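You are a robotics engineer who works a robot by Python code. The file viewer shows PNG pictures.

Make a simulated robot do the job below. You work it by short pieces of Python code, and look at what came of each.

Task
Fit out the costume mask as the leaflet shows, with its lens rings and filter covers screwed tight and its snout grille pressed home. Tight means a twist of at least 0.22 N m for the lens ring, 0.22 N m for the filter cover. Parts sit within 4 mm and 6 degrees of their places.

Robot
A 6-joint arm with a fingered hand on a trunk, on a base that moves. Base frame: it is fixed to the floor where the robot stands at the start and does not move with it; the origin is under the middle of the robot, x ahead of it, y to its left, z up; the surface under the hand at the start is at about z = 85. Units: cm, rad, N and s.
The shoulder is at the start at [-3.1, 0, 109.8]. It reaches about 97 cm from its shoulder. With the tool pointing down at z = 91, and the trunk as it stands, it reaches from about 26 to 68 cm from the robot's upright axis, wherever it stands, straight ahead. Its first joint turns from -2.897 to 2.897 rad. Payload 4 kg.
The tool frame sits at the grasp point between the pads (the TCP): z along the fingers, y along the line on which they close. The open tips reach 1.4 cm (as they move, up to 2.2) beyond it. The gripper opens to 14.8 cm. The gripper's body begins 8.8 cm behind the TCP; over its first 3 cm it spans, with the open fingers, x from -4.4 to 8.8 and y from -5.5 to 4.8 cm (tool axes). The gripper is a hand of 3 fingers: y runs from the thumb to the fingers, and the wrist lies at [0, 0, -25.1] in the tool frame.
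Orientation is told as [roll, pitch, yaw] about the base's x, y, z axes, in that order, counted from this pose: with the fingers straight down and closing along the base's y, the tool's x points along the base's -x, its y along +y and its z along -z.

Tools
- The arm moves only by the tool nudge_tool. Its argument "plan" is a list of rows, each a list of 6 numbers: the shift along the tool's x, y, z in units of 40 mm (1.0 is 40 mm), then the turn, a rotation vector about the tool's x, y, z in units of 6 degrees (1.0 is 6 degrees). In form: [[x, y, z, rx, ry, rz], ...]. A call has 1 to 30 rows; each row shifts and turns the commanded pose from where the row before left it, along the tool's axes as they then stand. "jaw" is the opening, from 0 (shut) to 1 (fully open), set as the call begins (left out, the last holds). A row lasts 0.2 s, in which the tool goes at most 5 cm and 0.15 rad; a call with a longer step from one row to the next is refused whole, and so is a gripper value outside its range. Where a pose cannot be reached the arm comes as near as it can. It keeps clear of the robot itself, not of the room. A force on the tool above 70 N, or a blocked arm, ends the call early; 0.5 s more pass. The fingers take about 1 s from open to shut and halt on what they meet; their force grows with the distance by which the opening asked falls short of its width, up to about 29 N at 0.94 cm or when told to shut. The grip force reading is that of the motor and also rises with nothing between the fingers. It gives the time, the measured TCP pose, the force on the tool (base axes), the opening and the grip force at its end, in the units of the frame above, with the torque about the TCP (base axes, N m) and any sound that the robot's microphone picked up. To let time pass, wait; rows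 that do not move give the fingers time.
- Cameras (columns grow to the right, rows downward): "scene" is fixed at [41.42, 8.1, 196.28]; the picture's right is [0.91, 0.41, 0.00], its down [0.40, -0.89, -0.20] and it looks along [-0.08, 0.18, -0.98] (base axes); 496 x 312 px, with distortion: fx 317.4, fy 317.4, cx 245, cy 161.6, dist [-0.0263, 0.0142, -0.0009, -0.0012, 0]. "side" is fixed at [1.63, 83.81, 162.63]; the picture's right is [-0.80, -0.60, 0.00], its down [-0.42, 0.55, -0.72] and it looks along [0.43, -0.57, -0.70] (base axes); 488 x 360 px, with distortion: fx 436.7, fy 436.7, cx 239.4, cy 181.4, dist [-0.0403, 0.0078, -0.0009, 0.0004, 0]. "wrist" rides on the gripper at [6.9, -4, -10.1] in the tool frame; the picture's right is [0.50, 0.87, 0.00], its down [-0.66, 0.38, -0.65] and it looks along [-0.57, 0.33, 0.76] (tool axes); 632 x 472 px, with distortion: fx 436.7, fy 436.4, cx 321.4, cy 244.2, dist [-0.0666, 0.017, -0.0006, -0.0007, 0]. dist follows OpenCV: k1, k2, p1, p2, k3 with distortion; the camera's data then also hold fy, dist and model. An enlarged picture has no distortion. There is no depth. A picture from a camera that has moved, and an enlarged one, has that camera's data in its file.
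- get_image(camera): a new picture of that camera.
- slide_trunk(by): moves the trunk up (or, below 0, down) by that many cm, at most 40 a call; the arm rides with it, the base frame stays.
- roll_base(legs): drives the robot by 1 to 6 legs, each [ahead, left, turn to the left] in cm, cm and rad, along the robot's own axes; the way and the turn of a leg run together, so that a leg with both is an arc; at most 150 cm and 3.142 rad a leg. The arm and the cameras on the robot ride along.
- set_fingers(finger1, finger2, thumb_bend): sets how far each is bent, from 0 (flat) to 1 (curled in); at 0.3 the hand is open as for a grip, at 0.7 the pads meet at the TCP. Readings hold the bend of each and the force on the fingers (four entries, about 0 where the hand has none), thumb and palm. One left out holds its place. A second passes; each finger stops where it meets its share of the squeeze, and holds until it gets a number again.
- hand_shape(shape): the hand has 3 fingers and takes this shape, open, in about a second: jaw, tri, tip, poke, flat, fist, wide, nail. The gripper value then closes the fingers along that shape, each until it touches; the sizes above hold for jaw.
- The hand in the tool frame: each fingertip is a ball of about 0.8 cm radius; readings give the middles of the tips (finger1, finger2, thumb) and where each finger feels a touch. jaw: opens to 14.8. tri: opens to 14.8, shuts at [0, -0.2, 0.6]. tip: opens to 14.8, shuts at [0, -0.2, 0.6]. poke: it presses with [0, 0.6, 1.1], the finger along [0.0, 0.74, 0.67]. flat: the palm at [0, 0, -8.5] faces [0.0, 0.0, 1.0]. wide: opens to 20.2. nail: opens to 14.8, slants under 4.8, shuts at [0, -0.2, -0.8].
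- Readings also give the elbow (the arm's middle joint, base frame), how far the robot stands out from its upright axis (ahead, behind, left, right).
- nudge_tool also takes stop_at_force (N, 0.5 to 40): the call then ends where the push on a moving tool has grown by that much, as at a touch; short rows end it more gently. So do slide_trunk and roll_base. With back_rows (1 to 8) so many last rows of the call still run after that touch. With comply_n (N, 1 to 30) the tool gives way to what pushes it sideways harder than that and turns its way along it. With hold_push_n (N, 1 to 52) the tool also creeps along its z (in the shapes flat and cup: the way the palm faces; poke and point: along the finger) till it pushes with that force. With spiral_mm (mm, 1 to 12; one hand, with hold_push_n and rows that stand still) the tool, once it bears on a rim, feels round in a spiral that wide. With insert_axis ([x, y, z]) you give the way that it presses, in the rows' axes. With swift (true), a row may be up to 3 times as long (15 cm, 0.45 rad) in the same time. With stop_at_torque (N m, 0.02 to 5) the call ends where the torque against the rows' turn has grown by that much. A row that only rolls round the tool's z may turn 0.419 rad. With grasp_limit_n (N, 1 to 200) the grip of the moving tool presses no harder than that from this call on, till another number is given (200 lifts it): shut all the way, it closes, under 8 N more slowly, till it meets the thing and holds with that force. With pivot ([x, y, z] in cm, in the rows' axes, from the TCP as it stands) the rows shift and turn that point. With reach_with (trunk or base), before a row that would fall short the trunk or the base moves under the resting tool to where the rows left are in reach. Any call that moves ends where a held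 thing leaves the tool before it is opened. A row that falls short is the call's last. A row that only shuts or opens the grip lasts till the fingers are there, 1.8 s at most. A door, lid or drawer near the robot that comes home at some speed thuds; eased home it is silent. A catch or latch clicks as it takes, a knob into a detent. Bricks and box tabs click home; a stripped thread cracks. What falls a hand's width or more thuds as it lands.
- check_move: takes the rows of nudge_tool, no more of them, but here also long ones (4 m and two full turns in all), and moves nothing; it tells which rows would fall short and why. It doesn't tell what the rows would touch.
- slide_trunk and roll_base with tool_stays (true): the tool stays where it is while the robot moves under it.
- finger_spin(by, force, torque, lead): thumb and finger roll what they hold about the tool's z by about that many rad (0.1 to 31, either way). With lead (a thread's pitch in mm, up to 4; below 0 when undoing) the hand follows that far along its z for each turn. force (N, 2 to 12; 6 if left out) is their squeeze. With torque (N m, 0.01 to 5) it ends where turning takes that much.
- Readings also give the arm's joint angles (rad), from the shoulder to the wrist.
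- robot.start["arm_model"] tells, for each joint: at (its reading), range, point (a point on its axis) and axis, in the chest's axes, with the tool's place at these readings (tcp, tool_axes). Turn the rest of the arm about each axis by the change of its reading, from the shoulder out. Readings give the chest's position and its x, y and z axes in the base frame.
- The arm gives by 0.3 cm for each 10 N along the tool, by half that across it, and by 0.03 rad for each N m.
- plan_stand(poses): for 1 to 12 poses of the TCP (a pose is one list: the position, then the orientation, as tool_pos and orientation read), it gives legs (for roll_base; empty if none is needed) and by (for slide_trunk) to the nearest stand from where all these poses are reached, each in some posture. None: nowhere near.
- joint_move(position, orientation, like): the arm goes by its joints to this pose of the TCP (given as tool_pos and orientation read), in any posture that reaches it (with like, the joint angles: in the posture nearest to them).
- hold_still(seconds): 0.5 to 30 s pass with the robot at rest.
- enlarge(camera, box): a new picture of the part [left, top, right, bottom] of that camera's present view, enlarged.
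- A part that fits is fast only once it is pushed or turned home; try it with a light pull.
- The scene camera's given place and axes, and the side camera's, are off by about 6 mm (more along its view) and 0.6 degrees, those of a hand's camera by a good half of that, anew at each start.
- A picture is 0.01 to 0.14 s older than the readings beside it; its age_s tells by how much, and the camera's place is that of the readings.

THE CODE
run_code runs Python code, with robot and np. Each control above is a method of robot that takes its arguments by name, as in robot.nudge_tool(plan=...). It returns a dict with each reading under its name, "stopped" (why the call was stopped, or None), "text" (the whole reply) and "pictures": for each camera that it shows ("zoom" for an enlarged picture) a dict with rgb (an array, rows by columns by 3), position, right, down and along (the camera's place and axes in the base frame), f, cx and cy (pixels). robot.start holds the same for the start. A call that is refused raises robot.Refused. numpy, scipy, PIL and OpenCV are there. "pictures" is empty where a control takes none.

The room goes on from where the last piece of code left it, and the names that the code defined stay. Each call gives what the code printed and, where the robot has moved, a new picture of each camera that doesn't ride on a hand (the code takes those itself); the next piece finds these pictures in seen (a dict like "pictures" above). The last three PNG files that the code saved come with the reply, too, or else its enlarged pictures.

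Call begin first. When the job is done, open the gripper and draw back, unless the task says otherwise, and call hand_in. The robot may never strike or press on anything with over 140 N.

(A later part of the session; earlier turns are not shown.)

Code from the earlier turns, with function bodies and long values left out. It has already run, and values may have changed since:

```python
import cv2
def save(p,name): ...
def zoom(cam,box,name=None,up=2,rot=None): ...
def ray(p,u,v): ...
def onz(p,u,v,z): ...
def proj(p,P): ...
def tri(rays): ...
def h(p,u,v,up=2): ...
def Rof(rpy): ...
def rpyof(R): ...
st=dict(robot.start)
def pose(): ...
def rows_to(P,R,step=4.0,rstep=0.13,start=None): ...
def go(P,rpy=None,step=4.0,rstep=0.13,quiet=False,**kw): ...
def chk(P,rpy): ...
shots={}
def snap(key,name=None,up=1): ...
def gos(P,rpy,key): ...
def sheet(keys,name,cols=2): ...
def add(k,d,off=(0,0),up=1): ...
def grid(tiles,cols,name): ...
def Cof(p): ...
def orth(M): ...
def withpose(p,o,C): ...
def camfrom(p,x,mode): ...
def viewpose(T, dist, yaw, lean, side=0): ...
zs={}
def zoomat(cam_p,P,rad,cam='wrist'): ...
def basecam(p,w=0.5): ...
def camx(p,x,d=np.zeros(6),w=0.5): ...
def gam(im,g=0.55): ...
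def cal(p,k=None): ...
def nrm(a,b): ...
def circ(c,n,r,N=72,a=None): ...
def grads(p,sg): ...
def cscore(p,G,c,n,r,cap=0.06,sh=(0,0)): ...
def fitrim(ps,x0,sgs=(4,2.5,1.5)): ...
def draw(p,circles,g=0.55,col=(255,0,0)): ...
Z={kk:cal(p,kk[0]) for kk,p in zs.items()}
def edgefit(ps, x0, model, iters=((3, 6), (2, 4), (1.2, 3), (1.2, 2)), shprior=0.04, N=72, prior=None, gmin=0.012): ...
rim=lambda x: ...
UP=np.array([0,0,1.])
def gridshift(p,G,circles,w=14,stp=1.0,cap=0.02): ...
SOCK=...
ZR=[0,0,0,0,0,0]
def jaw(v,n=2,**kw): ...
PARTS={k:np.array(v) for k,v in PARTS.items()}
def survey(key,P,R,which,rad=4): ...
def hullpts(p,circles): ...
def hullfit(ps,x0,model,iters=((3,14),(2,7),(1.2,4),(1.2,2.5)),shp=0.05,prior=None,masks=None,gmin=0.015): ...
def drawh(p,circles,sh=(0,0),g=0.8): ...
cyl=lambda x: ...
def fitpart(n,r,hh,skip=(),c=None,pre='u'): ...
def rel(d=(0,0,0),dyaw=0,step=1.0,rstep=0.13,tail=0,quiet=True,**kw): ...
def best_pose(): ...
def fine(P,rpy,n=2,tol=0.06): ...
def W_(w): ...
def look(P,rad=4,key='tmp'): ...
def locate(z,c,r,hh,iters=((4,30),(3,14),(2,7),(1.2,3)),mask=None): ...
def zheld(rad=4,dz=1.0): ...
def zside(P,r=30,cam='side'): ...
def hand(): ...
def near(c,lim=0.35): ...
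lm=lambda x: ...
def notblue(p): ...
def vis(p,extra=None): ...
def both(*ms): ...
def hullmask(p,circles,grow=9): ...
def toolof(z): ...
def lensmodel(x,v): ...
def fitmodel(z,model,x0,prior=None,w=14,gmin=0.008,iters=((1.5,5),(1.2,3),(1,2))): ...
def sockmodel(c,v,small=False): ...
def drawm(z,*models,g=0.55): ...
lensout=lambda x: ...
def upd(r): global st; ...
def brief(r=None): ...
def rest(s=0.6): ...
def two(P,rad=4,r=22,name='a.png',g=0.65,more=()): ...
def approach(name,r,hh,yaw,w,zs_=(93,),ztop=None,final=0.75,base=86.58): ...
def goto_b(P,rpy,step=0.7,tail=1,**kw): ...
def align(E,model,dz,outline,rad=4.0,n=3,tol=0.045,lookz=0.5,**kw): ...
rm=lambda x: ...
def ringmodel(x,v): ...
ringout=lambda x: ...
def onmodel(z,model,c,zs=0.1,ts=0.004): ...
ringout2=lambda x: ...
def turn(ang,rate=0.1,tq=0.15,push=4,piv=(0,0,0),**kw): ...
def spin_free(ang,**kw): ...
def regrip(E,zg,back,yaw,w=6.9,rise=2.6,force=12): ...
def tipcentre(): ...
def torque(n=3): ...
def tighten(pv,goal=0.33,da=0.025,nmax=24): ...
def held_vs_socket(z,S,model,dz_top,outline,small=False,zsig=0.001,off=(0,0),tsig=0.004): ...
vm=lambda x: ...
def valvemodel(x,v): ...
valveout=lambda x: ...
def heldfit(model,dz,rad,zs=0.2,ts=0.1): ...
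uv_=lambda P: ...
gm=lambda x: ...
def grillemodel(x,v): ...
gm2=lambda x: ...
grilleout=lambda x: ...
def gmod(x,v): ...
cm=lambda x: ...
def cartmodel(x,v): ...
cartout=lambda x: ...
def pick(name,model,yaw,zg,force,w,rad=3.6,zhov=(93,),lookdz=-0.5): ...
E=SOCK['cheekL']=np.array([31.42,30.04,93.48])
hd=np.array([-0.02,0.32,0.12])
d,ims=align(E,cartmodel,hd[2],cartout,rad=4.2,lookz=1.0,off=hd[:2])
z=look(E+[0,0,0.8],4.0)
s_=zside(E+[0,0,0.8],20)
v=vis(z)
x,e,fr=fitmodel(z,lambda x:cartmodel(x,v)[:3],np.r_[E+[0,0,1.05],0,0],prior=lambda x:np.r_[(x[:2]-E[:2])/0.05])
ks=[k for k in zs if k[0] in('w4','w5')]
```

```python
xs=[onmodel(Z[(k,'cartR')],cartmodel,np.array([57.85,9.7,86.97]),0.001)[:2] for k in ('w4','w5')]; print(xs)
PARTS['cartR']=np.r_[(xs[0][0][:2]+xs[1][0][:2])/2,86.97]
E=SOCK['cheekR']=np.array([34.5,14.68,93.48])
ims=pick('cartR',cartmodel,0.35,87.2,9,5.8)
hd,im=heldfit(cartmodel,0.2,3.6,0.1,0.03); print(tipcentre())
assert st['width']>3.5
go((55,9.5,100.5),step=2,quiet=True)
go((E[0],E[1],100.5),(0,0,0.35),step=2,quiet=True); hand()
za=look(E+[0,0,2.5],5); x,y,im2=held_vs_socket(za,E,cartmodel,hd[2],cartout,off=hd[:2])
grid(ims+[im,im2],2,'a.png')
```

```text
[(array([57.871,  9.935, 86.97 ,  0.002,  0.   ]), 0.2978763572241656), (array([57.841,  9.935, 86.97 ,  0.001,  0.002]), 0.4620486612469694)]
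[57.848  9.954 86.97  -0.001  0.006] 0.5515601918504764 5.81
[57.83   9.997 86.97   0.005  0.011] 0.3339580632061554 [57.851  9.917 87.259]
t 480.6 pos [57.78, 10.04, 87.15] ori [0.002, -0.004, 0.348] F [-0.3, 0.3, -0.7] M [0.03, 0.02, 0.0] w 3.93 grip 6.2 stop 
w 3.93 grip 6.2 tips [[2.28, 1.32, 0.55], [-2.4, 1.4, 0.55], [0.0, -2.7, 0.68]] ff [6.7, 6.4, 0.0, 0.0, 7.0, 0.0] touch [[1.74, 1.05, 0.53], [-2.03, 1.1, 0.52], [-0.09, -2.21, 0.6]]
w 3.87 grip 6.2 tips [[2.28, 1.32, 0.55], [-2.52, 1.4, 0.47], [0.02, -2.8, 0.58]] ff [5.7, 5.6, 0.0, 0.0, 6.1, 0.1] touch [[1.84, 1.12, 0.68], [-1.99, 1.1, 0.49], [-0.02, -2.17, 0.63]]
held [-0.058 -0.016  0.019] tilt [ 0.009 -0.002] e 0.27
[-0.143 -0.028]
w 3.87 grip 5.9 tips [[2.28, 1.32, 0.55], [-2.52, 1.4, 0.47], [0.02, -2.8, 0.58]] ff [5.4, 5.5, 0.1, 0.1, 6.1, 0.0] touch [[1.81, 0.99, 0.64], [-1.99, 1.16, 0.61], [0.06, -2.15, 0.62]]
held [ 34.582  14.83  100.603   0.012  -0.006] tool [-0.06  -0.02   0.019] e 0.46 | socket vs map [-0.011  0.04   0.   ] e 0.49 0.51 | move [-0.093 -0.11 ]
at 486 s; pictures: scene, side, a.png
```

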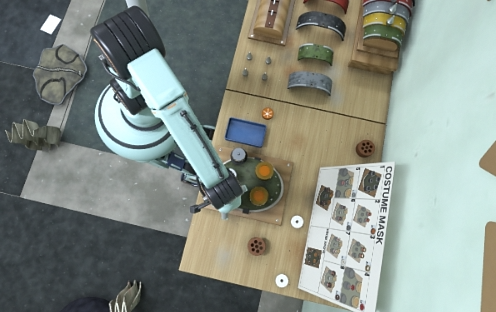

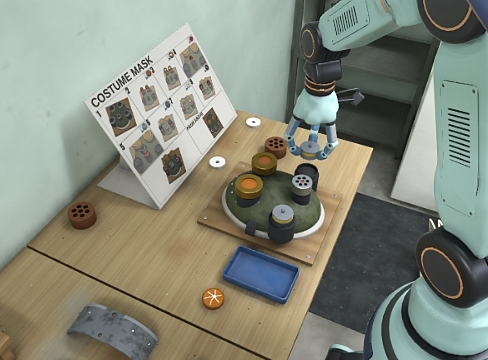

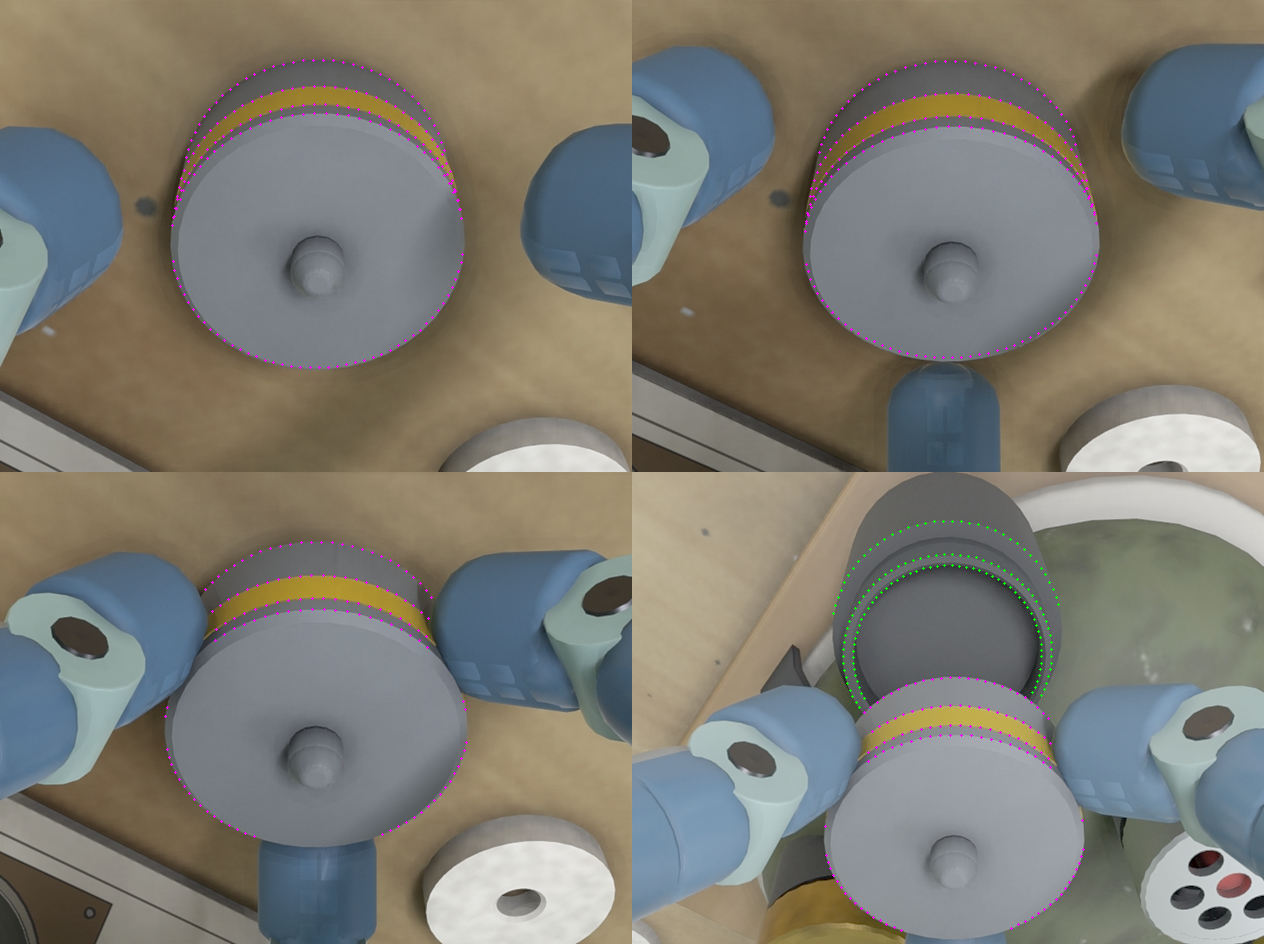

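```python
hd=np.array([-0.12,0.01,0.11])
rel((-0.1,-0.12,-3.0),step=0.8,tail=1)
rel((0,0,96.0-best_pose()[0][2]),step=0.5,tail=1)
d,ims=align(E,cartmodel,hd[2],cartout,rad=4.2,lookz=1.0,off=hd[:2])
rel((d[0]*.5,d[1]*.5,-1.5),step=0.08,stop_at_force=3.5,quiet=False); rest(); hand()
z=two(E+[0,0,0.8],rad=4.0,r=20,more=ims[-1:])
```

```text
held [34.523 14.813 95.922  0.023  0.003] tool [-0.103  0.035  0.11 ] e 0.43 | socket vs map [-0.05   0.025  0.   ] e 0.77 0.24 | move [-0.073 -0.108]
held [34.456 14.61  95.936  0.015  0.006] tool [-0.107  0.027  0.11 ] e 0.39 | socket vs map [ 0.089  0.075 -0.   ] e 0.75 0.14 | move [0.133 0.145]
held [34.453 14.855 95.872  0.006  0.001] tool [-0.105  0.022  0.11 ] e 0.32 | socket vs map [-0.113  0.102  0.   ] e 0.97 0.27 | move [-0.066 -0.073]
t 493.8 pos [34.36, 14.8, 94.86] ori [-0.002, 0.004, 0.347] F [-0.5, 0.5, 2.2] M [-0.04, 0.04, -0.01] w 3.96 grip 9.0 stop stopped in row 19: the force on the tool changed by as much as was asked; the commanded po
rest pos [34.35, 14.82, 94.87] meanF [0.28, -0.46, 1.56] M [-0.03, 0.04, -0.02]
w 3.91 grip 6.1 tips [[2.28, 1.32, 0.55], [-2.49, 1.35, 0.44], [0.01, -2.71, 0.57]] ff [6.7, 6.0, 0.0, 0.0, 7.0, 0.1] touch [[1.94, 1.04, 0.79], [-1.91, 1.1, 0.44], [0.04, -2.2, 0.58]]
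at 494 s; pictures: scene, side, a.png
```

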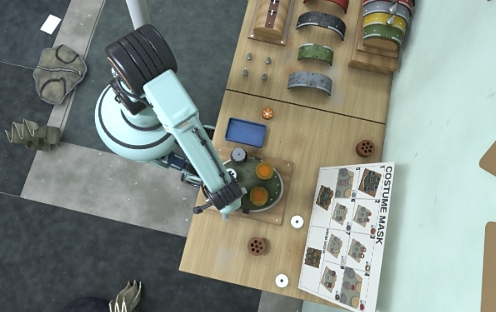

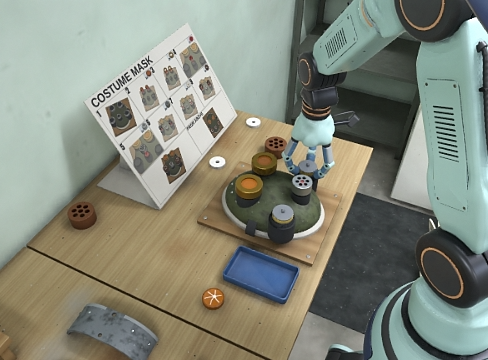

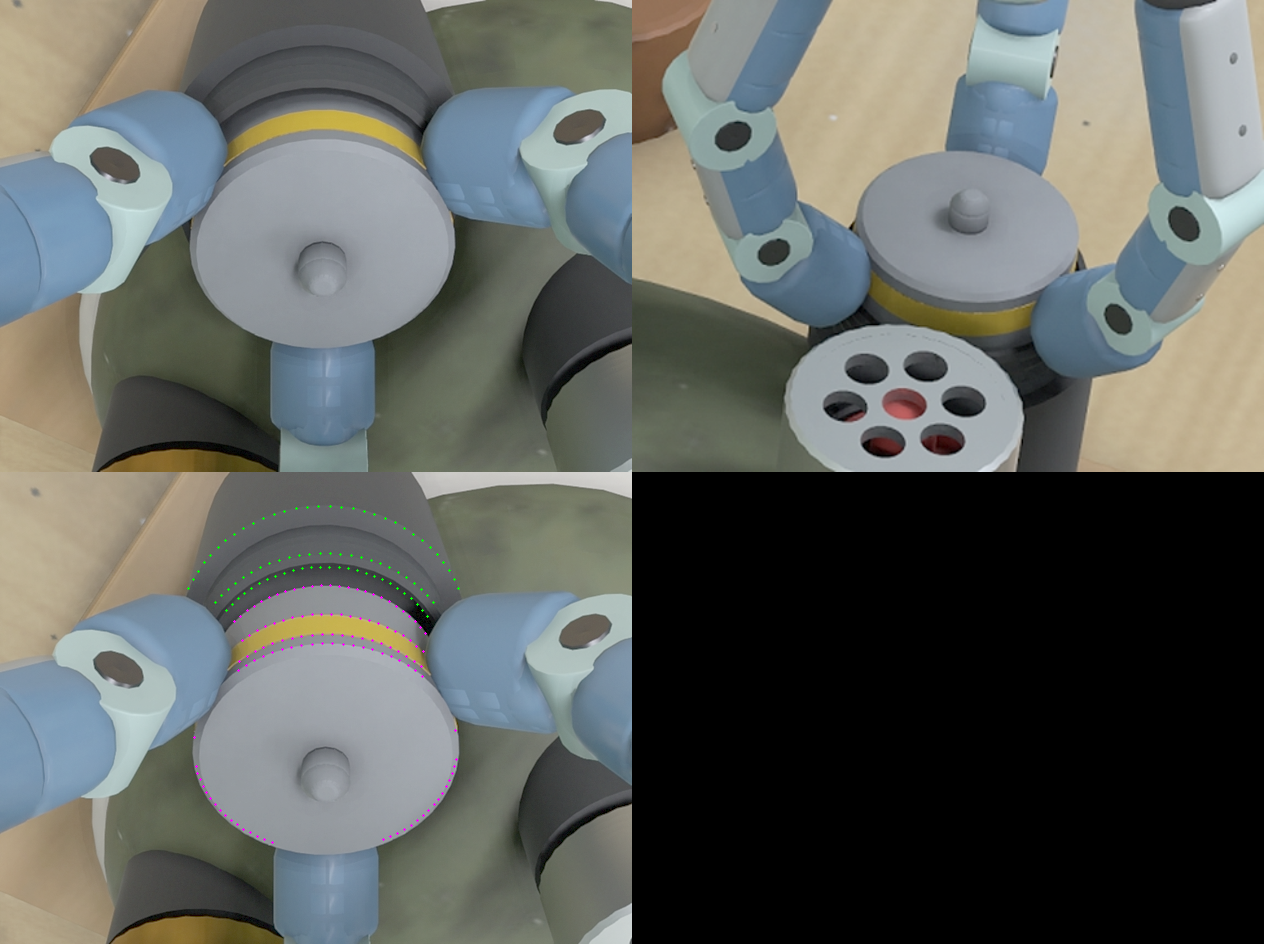

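```python
jaw(W_(5.5),n=3); rel((0,0,2.8),step=0.6)
z=look(E+[0,0,0.8],4.0); s_=zside(E+[0,0,0.8],20)
v=vis(z); x,e,fr=fitmodel(z,lambda x:cartmodel(x,v)[:3],np.r_[E+[0,0,1.1],0,0],prior=lambda x:np.r_[(x[:2]-E[:2])/0.05]); print('cartR',x,e,fr); CR=x
rel((0,0,6),step=1.5)
go((52,17,103),(0,0,-0.3),step=3,quiet=True)
PARTS['pad1']=np.array([58.9,18.4,85.7])
survey('w6',(55,19.5,93),(0,0,-0.8),['pad1'],3.2)
survey('w7',(57,14.5,93),(0,0,0.6),['pad1'],3.2)
grid([gam(z['rgb'],.7),cv2.resize(gam(s_['rgb'],.65),(632,472))]+[zs[(k,'pad1')]['rgb'] for k in ('w6','w7')],2,'a.png')
```

```text
cartR [34.41  14.832 94.793  0.006  0.01 ] 0.22691760496926816 0.4305555555555556
t 501.7 pos [54.78, 19.41, 93.11] ori [0.0, -0.004, -0.794] F [1.1, 0.7, 0.6] M [0.02, -0.02, -0.01] w 5.52 grip 0.1 stop 
t 504.7 pos [57.17, 14.53, 92.98] ori [-0.003, -0.001, 0.593] F [0.1, 0.1, -0.3] M [-0.03, 0.0, -0.02] w 5.52 grip 0.0 stop
at 505 s; pictures: scene, side, a.png
```

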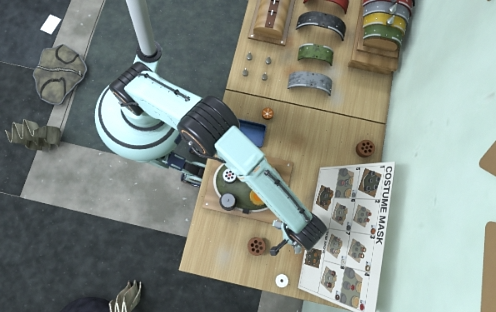

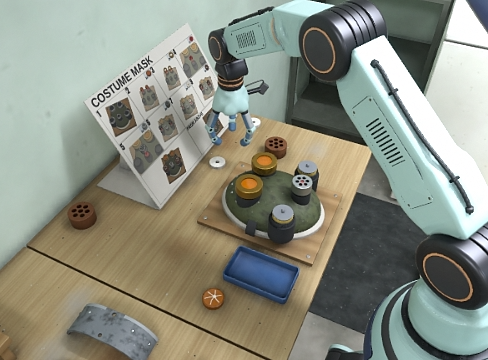

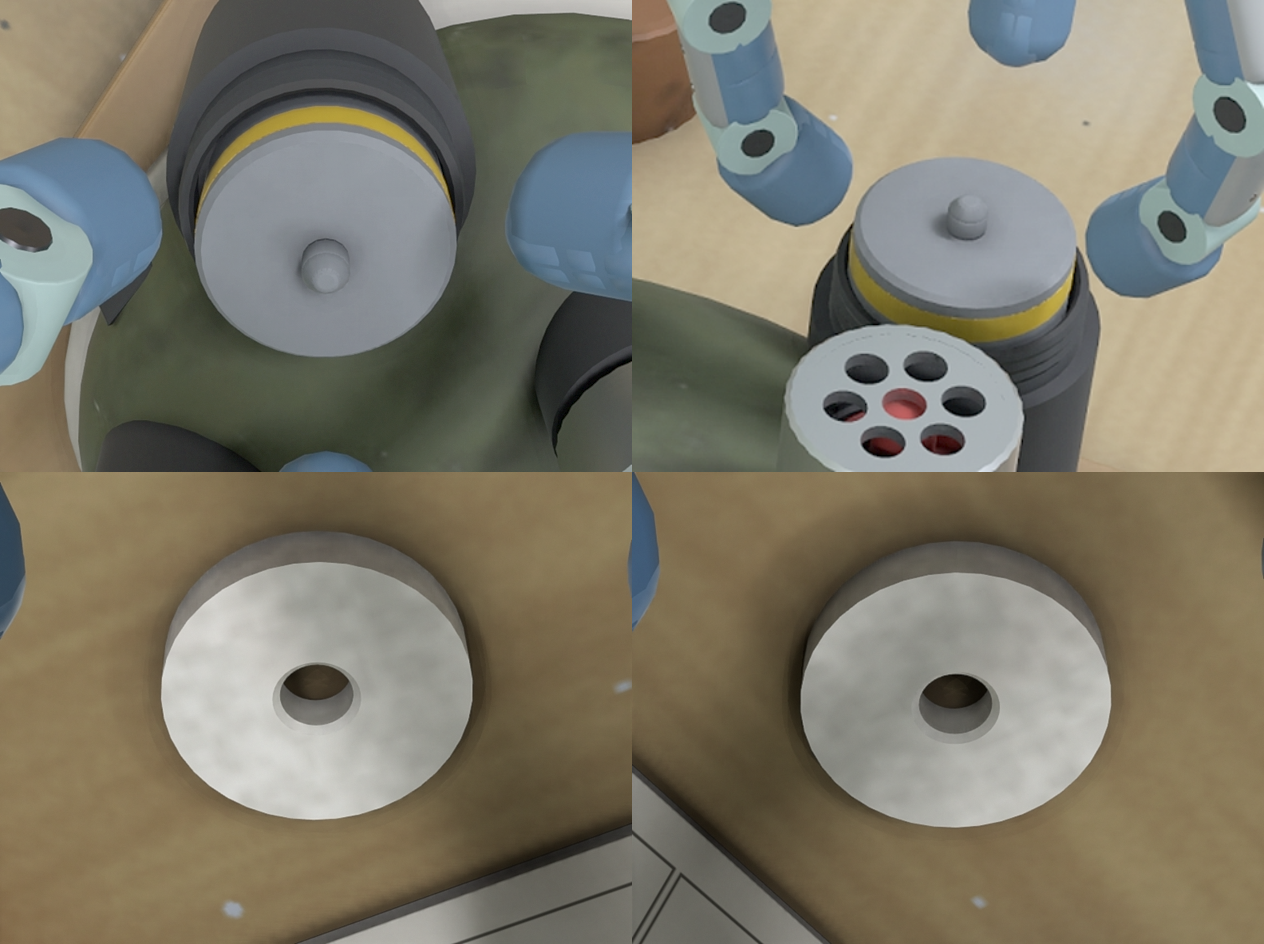

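```python
a,b=Z[('w6','pad1')],Z[('w7','pad1')]
top=tri([ray(a,316,227),ray(b,324,236)]); print(top)
pm=lambda x:[(x[:3],UP,x[3]),(x[:3]-[0,0,x[4]],UP,x[3],near(x[:3],0.3)),(x[:3]-[0,0,0.1],UP,x[5],near(x[:3],-0.01))]
x,sh,e,fr=edgefit([a,b],np.r_[top[0],2.2,0.85,0.52],pm,iters=((2,6),(1.2,4),(1.2,3),(1,2)),shprior=0.005,gmin=0.006); print(x,e,fr)
grid([drawh(p,[m[:3] for m in pm(x)],s_,1) for p,s_ in zip((a,b),sh)],2,'a.png')
q=cal(shots['w7']); print('leaflet edge',onz(a,632,352,85),onz(a,300,470,85),onz(b,0,300,85),onz(b,200,470,85))
```

```text
(array([58.797, 18.46 , 85.657]), [0.002356086615335842, 0.002356086615365209])
[58.81  18.462 85.651  2.114  1.184  0.498] 0.23428932024182647 0.5810185185185185
leaflet edge [62.719 22.39  85.   ] [63.793 16.911 85.   ] [63.744 17.854 85.   ] [62.737 22.21  85.   ]
at 505 s; pictures: a.png
```

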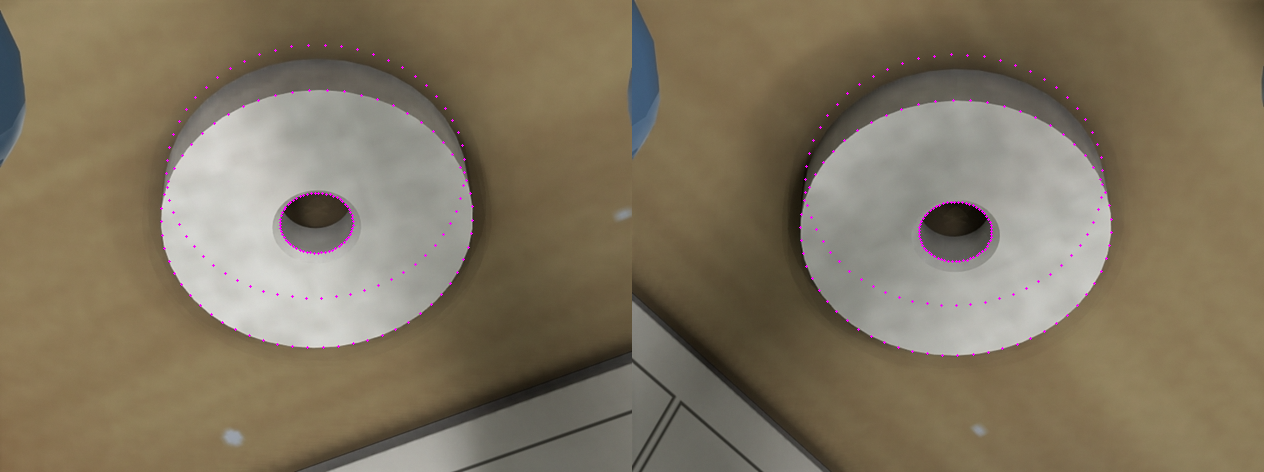

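```python
def padmodel(x,v):
    n=nrm(*x[3:5]); c=np.array(x[:3])
    return [(c,n,2.11,v),(c-n*0.8,n,2.11,both(v,near(c,0.3))),(c-n*0.1,n,0.5,both(v,near(c,-0.01)))]
padout=lambda x:[(x[:3],UP,2.12),(x[:3]-[0,0,0.8],UP,2.12)]
def pickflat(name,model,yaw,w=5.6,force=5,rad=3.4):
    c=PARTS[name].copy(); ims=[]
    go((c[0],c[1],92),(0,0,yaw),step=1.5,quiet=True,jaw=W_(w))
    go((c[0],c[1],88.4),(0,0,yaw),step=0.8,quiet=True)
    z=look(c,rad); x,e,im=onmodel(z,model,c,0.001); print(x,e,st['width']); ims.append(im)
    if np.linalg.norm(x[:2]-c[:2])>0.35 or e>1.0: grid(ims,2,'a.png'); raise Exception('part not where expected')
    c[:2]=(c[:2]+x[:2])/2
    goto_b([c[0],c[1],87.1],(0,0,yaw),step=0.5)
    rel((0,0,-1.1),step=0.1,stop_at_force=3.0); hand()
    z=look(c,rad); x,e,im=onmodel(z,model,c,0.001); p,R=toolof(z); print(x,e,p); ims.append(im)
    if np.linalg.norm(x[:2]-p[:2])>0.35 or e>1.0 or p[2]>86.7: grid(ims,2,'a.png'); raise Exception('part not between tips')
    upd(robot.nudge_tool(plan=[ZR]*4,jaw=0.0,grasp_limit_n=force,hold_push_n=3)); brief(); hand()
    rel((0,0,1.2),step=0.25); hand()
    return ims
PARTS['pad1']=np.array([58.81,18.46,85.7])
ims=pickflat('pad1',padmodel,0.72)
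hd,im=heldfit(padmodel,0.7,3.4,0.2,0.1); print(tipcentre())
grid(ims+[im,cv2.resize(zside(pose()[0],20)['rgb'],(632,472))],2,'a.png')
```

```text
[58.749 18.291 85.7    0.001  0.012] 0.26739959829803517 5.55
t 510.3 pos [58.63, 18.47, 86.57] ori [-0.001, 0.002, 0.719] F [0.0, -0.1, 0.9] M [-0.08, 0.03, 0.02] w 5.57 grip 0.1 stop stopped in row 9: the force on the tool changed by as much as was asked; the commanded pos
w 5.57 grip 0.1 tips [[3.09, 1.82, 0.61], [-3.1, 1.88, 0.58], [-0.02, -3.65, 0.65]] ff [0.7, 0.0, 0.0, 0.1, 0.0, 0.0] touch [[3.12, 1.88, 1.61], None, None]
[58.685 18.355 85.7   -0.001  0.001] 0.24832040281846335 [58.655 18.504 86.545]
t 512.6 pos [58.72, 18.45, 86.4] ori [-0.001, 0.002, 0.719] F [-0.5, -0.6, 3.4] M [-0.03, 0.01, 0.03] w 3.83 grip 5.5 stop 
w 3.83 grip 5.5 tips [[2.21, 1.3, 0.57], [-2.27, 1.32, 0.47], [-0.01, -2.49, 0.46]] ff [5.9, 3.9, 0.1, 0.1, 4.7, 0.1] touch [[1.85, 1.04, 0.9], [-1.92, 1.03, 0.7], [0.03, -1.83, 0.68]]
w 3.8 grip 4.5 tips [[2.31, 1.43, 0.62], [-2.27, 1.32, 0.47], [-0.01, -2.49, 0.46]] ff [3.8, 3.7, 0.0, 0.0, 4.0, 0.0] touch [[1.77, 1.01, 0.75], [-1.86, 0.97, 0.72], [0.05, -1.9, 0.75]]
held [0.019 0.126 0.804] tilt [-0.016  0.001] e 0.22
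[0.052 0.12 ]
at 514 s; pictures: scene, side, a.png
```

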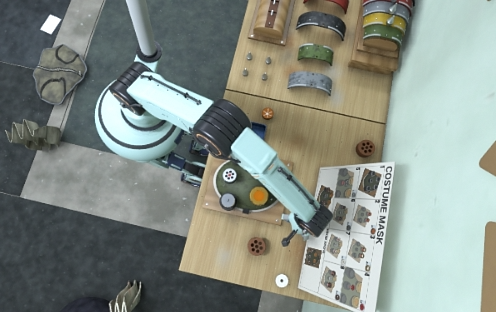

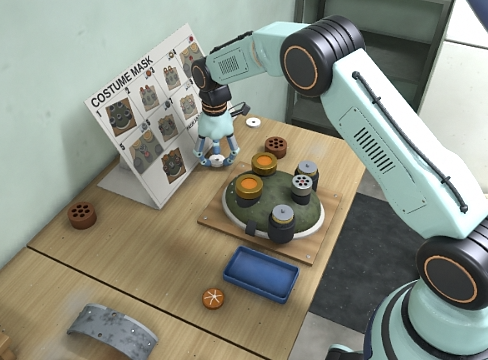

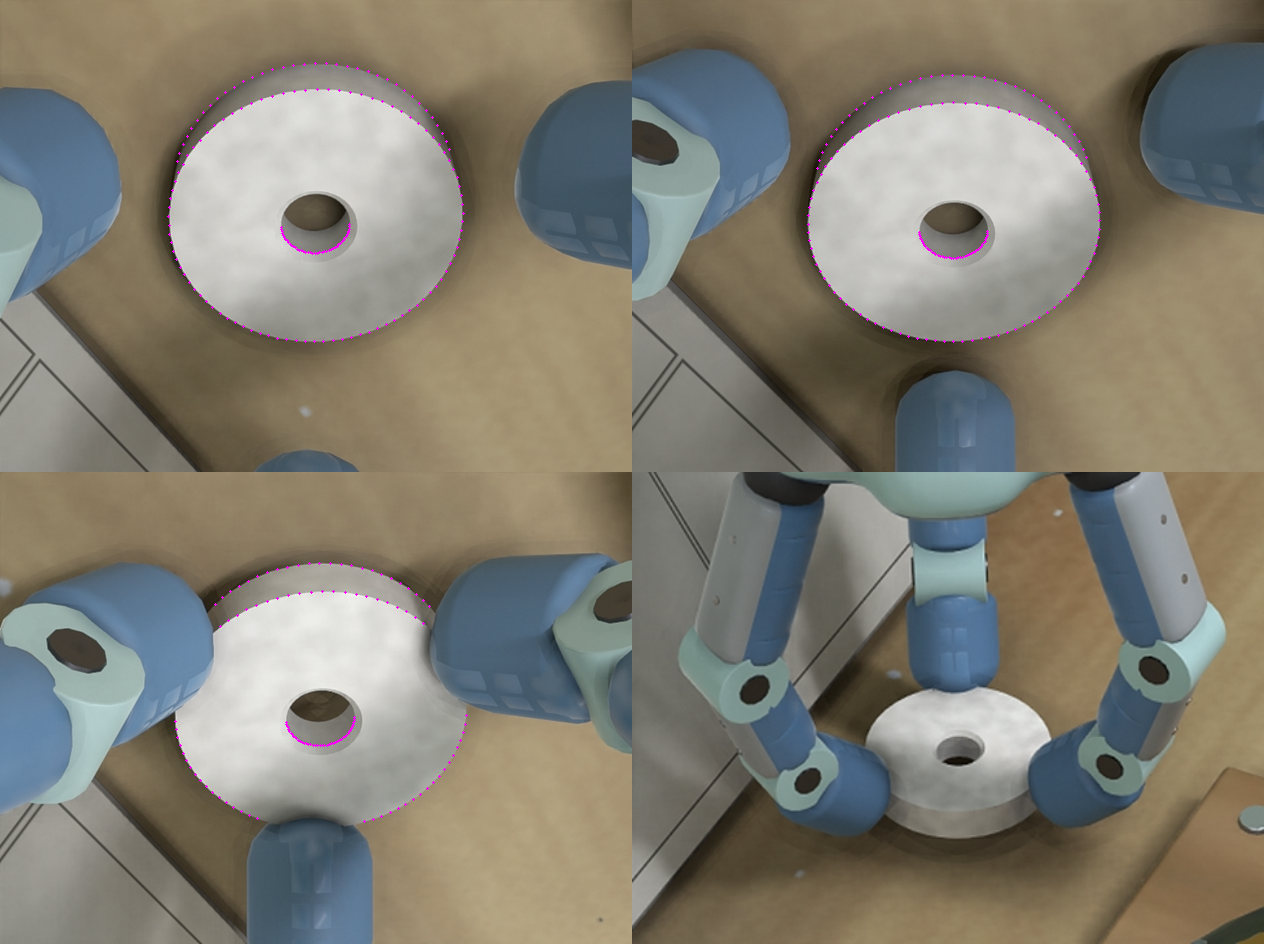

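```python
rest(3); hd2,im=heldfit(padmodel,0.8,3.4,0.2,0.1); hand()
assert abs(hd2[2]-hd[2])<0.08
go((56.5,18.5,93),step=1.2,quiet=True)
go((53,20,101),step=1.5,quiet=True)
E=SOCK['cheekL']; CT=np.array([31.42,30.1,94.62])
go((E[0],E[1],101),(0,0,-1.0),step=1.5,rstep=0.1,quiet=True); hand()
hd,im=heldfit(padmodel,0.8,3.4,0.2,0.1)
def held_vs_cart(z,C,hd):
    p,R=toolof(z); v=vis(z); c0=p+R@hd
    x,e,fr=fitmodel(z,lambda x:padmodel(x,v),np.r_[c0,0,0],prior=lambda x:np.r_[(x[2]-c0[2])/0.001,x[3:5]/0.03],w=9)
    v2=vis(z,hullmask(z,padout(x)))
    m=lambda y:[cc for cc in cartmodel(np.r_[y,0,0],v2)[:3]]
    y,e2,fr2=fitmodel(z,m,C,prior=lambda y:(y[2]-C[2])/0.001,gmin=0.005,w=10)
    print('held',x,'tool',R.T@(x[:3]-p),'e %.2f'%e,'| cart vs map',(y-C),'e %.2f %.2f'%(e2,fr2),'| move',(y-x[:3])[:2])
    return x,y,drawm(z,padmodel(x,v),m(y),g=0.8)
za=look(CT+[0,0,2.2],4.5); x,y,im2=held_vs_cart(za,CT,hd)
grid([im,im2],2,'a.png')
```

```text
rest pos [58.72, 18.5, 87.54] meanF [0.06, -0.1, -0.05] M [0.01, -0.01, 0.0]
held [0.019 0.126 0.804] tilt [-0.016  0.   ] e 0.24
w 3.8 grip 4.7 tips [[2.31, 1.43, 0.62], [-2.27, 1.32, 0.47], [-0.01, -2.49, 0.46]] ff [3.8, 3.7, 0.0, 0.0, 4.1, 0.0] touch [[1.88, 1.15, 0.82], [-1.85, 1.0, 0.7], [0.01, -1.9, 0.64]]
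w 3.73 grip 5.3 tips [[2.33, 1.31, 0.52], [-2.24, 1.24, 0.51], [-0.03, -2.55, 0.65]] ff [3.7, 3.4, 0.0, 0.0, 3.8, 0.0] touch [[1.72, 1.07, 0.69], [-1.87, 0.97, 0.65], [-0.05, -1.97, 0.79]]
held [0.026 0.113 0.842] tilt [-0.014 -0.005] e 0.24
held [31.409 30.049 99.974 -0.014 -0.006] tool [0.029 0.11  0.842] e 0.23 | cart vs map [-0.136  0.037  0.   ] e 0.45 0.21 | move [-0.126  0.089]
at 524 s; pictures: scene, side, a.png
```

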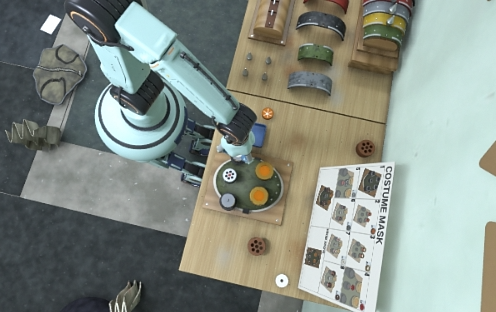

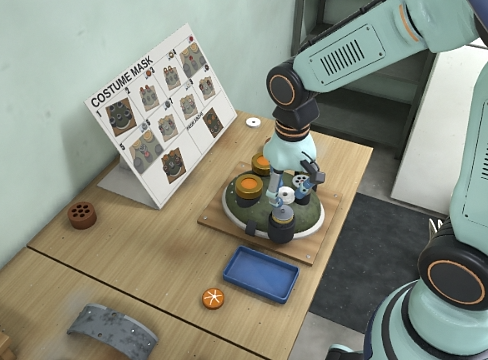

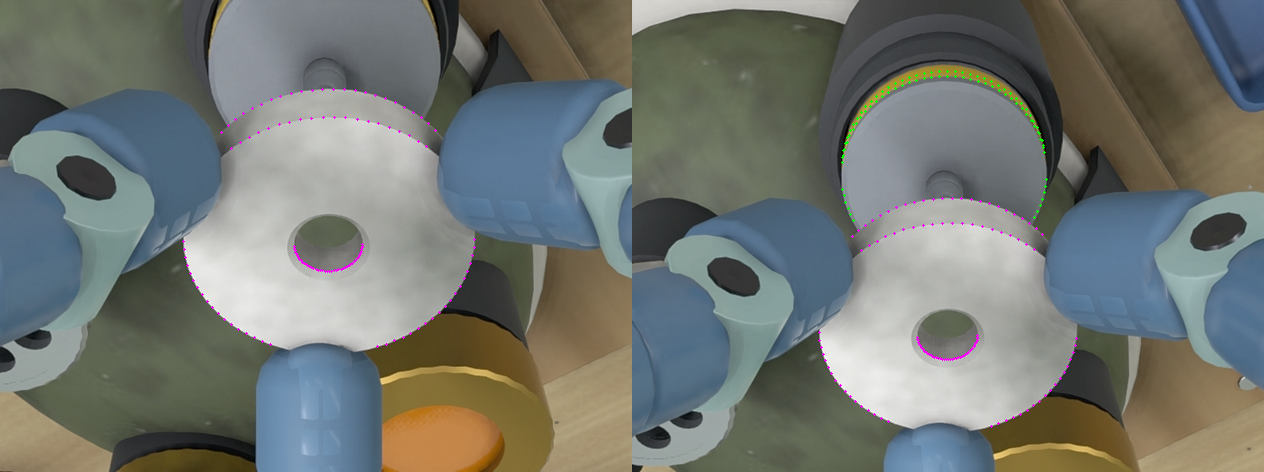

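```python
def held_vs_cart(z,C,hd):
    p,R=toolof(z); v=vis(z); c0=p+R@hd
    x,e,fr=fitmodel(z,lambda x:padmodel(x,v),np.r_[c0,0,0],prior=lambda x:np.r_[(x[2]-c0[2])/0.001,x[3:5]/0.03],w=9)
    v2=vis(z,hullmask(z,padout(x)))
    m=lambda y:[cc for cc in cartmodel(np.r_[y,0,0],v2)[:4]]
    y,e2,fr2=fitmodel(z,m,C,prior=lambda y:(y[2]-C[2])/0.001,gmin=0.005,w=9,iters=((1.2,3),(1,2)))
    print('held',x,'tool',R.T@(x[:3]-p),'e %.2f'%e,'| cart vs map',(y-C),'e %.2f %.2f'%(e2,fr2),'| move',(y-x[:3])[:2])
    return x,y,drawm(z,padmodel(x,v),m(y),g=0.8)
x,y,im=held_vs_cart(za,CT,hd); ims=[im]
rel((0,0.05,-2.5),step=0.7,tail=1)
rel((0,0,97.25-best_pose()[0][2]),step=0.4,tail=1)
for i in range(3):
    z=look(CT+[0,0,0.8],3.5); x,y,im=held_vs_cart(z,CT,hd); ims.append(im); d=(y-x[:3])[:2]
    assert np.linalg.norm(d)<0.5
    if np.linalg.norm(d)<0.06 or i==2: break
    rel((d[0]*.8,d[1]*.8,0),tail=1)
grid(ims[:1]+ims[-1:]+[cv2.resize(gam(zside(CT+[0,0,1],20)['rgb'],.8),(632,472))],2,'a.png'); brief()
```

```text
held [31.409 30.049 99.974 -0.014 -0.006] tool [0.029 0.11  0.842] e 0.23 | cart vs map [-0.097  0.022  0.   ] e 0.79 0.25 | move [-0.086  0.074]
held [31.582 30.058 96.341 -0.009 -0.007] tool [0.032 0.11  0.842] e 0.23 | cart vs map [0.072 0.03  0.   ] e 0.31 0.23 | move [-0.09   0.071]
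held [31.407 30.228 96.382 -0.01  -0.007] tool [0.031 0.109 0.842] e 0.23 | cart vs map [-0.027  0.067  0.   ] e 0.53 0.17 | move [-0.014 -0.062]
held [31.438 30.105 96.317 -0.009 -0.008] tool [0.031 0.109 0.842] e 0.23 | cart vs map [-0.052  0.019  0.   ] e 0.27 0.24 | move [-0.071  0.014]
t 527.6 pos [31.37, 30.05, 97.14] ori [-0.001, -0.006, -0.994] F [0.3, -0.1, 0.8] M [-0.01, 0.02, 0.0] w 3.73 grip 5.3 stop
at 528 s; pictures: scene, side, a.png
```

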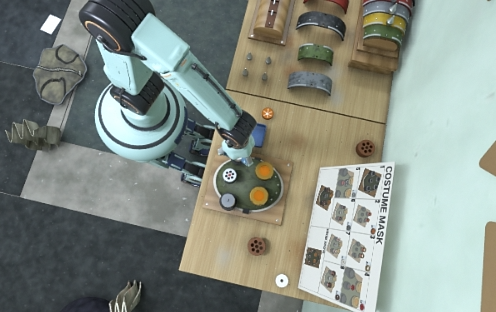

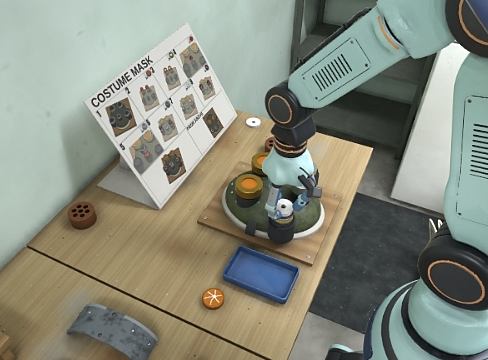

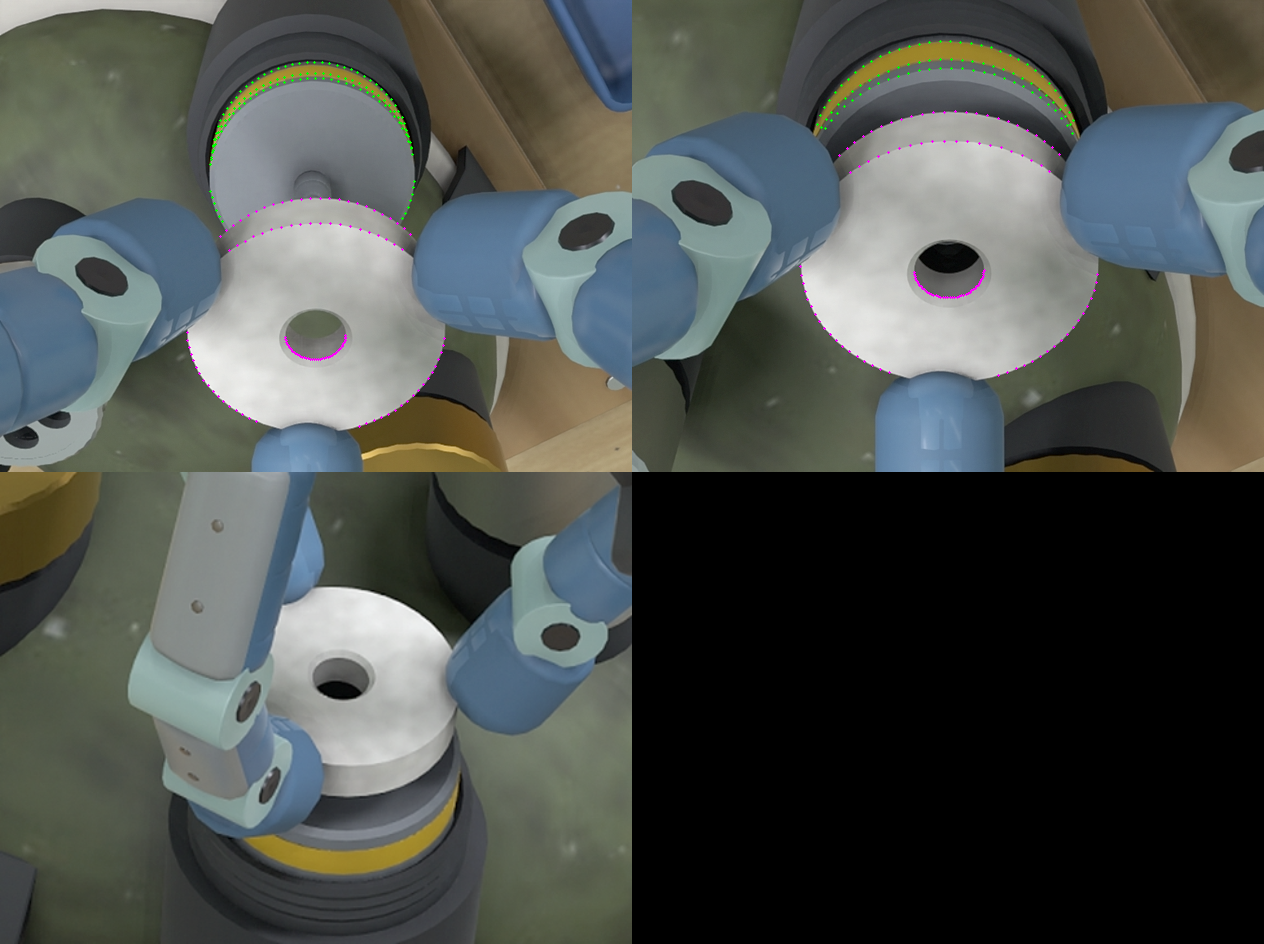

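```python
rel((-0.04,0.01,-1.3),step=0.08,stop_at_force=2.5,quiet=False); rest(); hand()
z=two(CT+[0,0,0.6],rad=3.5,r=20,g=0.8)
```

```text
t 531.0 pos [31.36, 30.07, 96.37] ori [-0.001, -0.006, -0.994] F [-0.8, 0.7, 1.6] M [0.0, -0.04, -0.01] w 3.6 grip 4.9 stop stopped in row 14: the force on the tool changed by as much as was asked; the commanded po
rest pos [31.36, 30.07, 96.38] meanF [0.2, -0.26, 1.41] M [0.01, -0.03, 0.01]
w 3.6 grip 5.1 tips [[2.29, 1.26, 0.55], [-2.29, 1.37, 0.61], [-0.03, -2.55, 0.65]] ff [3.9, 3.5, 0.1, 0.0, 4.0, 0.0] touch [[1.78, 1.13, 0.75], [-1.88, 0.96, 0.8], [0.04, -1.93, 0.8]]
at 532 s; pictures: scene, side, a.png
```

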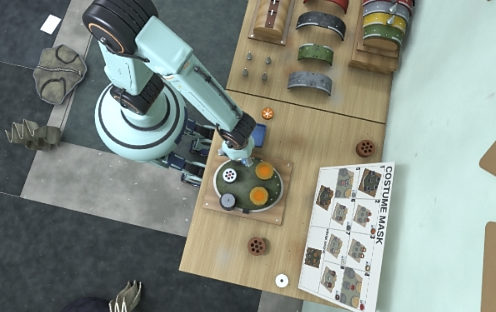

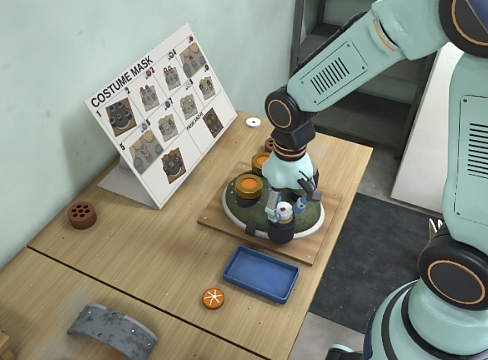

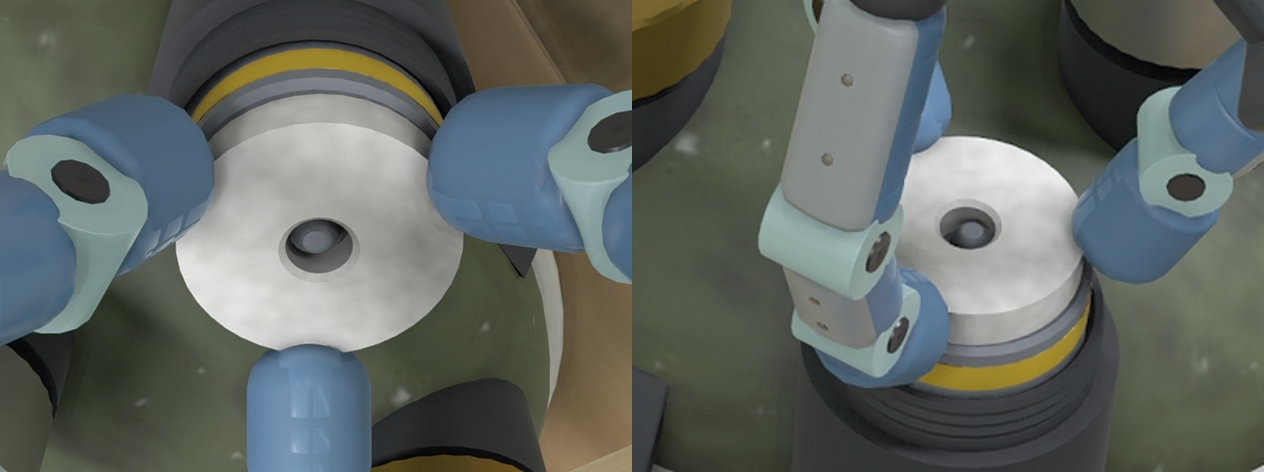

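```python
jaw(W_(5.5),n=3); rel((0,0,2.8),step=0.6)
z=look(CT+[0,0,0.6],3.8); s_=zside(CT+[0,0,0.6],20)
v=vis(z); x,e,fr=fitmodel(z,lambda x:padmodel(x,v),np.r_[CT+[0,0,0.8],0,0],prior=lambda x:np.r_[(x[:2]-CT[:2])/0.05]); print('padL',x,e,fr)
rel((0,0,6),step=1.5)
go((38,30,108),(0,0,-0.4),step=3,quiet=True)
r=upd(robot.roll_base(legs=[[-3,-16,0]])); brief(); print(st['robot x, y, heading'],uv_(np.r_[st['robot x, y, heading'][:2],0]))
go((54,2,102),(0,0,-0.4),step=3,quiet=True)
PARTS['pad2']=np.array([61.5,-1.7,85.7])
survey('w8',(58,-1,93),(0,0,-0.7),['pad2'],3.2)
survey('w9',(60,-5,93),(0,0,0.6),['pad2'],3.2)
grid([gam(z['rgb'],.8),cv2.resize(gam(s_['rgb'],.8),(632,472))]+[zs[(k,'pad2')]['rgb'] for k in ('w8','w9')]+[shots['w8']['rgb'],shots['w9']['rgb']],2,'a.png')
```

```text
padL [31.506 30.135 95.447  0.003 -0.002] 0.24016161455193716 0.625
t 539.3 pos [38.01, 13.62, 107.97] ori [0.006, -0.001, -0.401] F [-0.5, 0.3, 0.2] M [0.02, 0.01, 0.05] w 5.57 grip 0.1 stop 
[1.01, 16.87, 0.195] (4.3, 16.4, 0.0)
t 542.7 pos [57.79, -1.07, 92.91] ori [-0.002, 0.0, -0.697] F [0.0, -0.4, -0.2] M [0.01, 0.0, 0.02] w 5.57 grip 0.1 stop 
t 545.6 pos [60.25, -4.86, 93.15] ori [-0.001, -0.003, 0.598] F [-0.2, -0.2, 0.3] M [0.01, -0.02, -0.01] w 5.57 grip 0.1 stop
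at 546 s; pictures: scene, side, a.png
```

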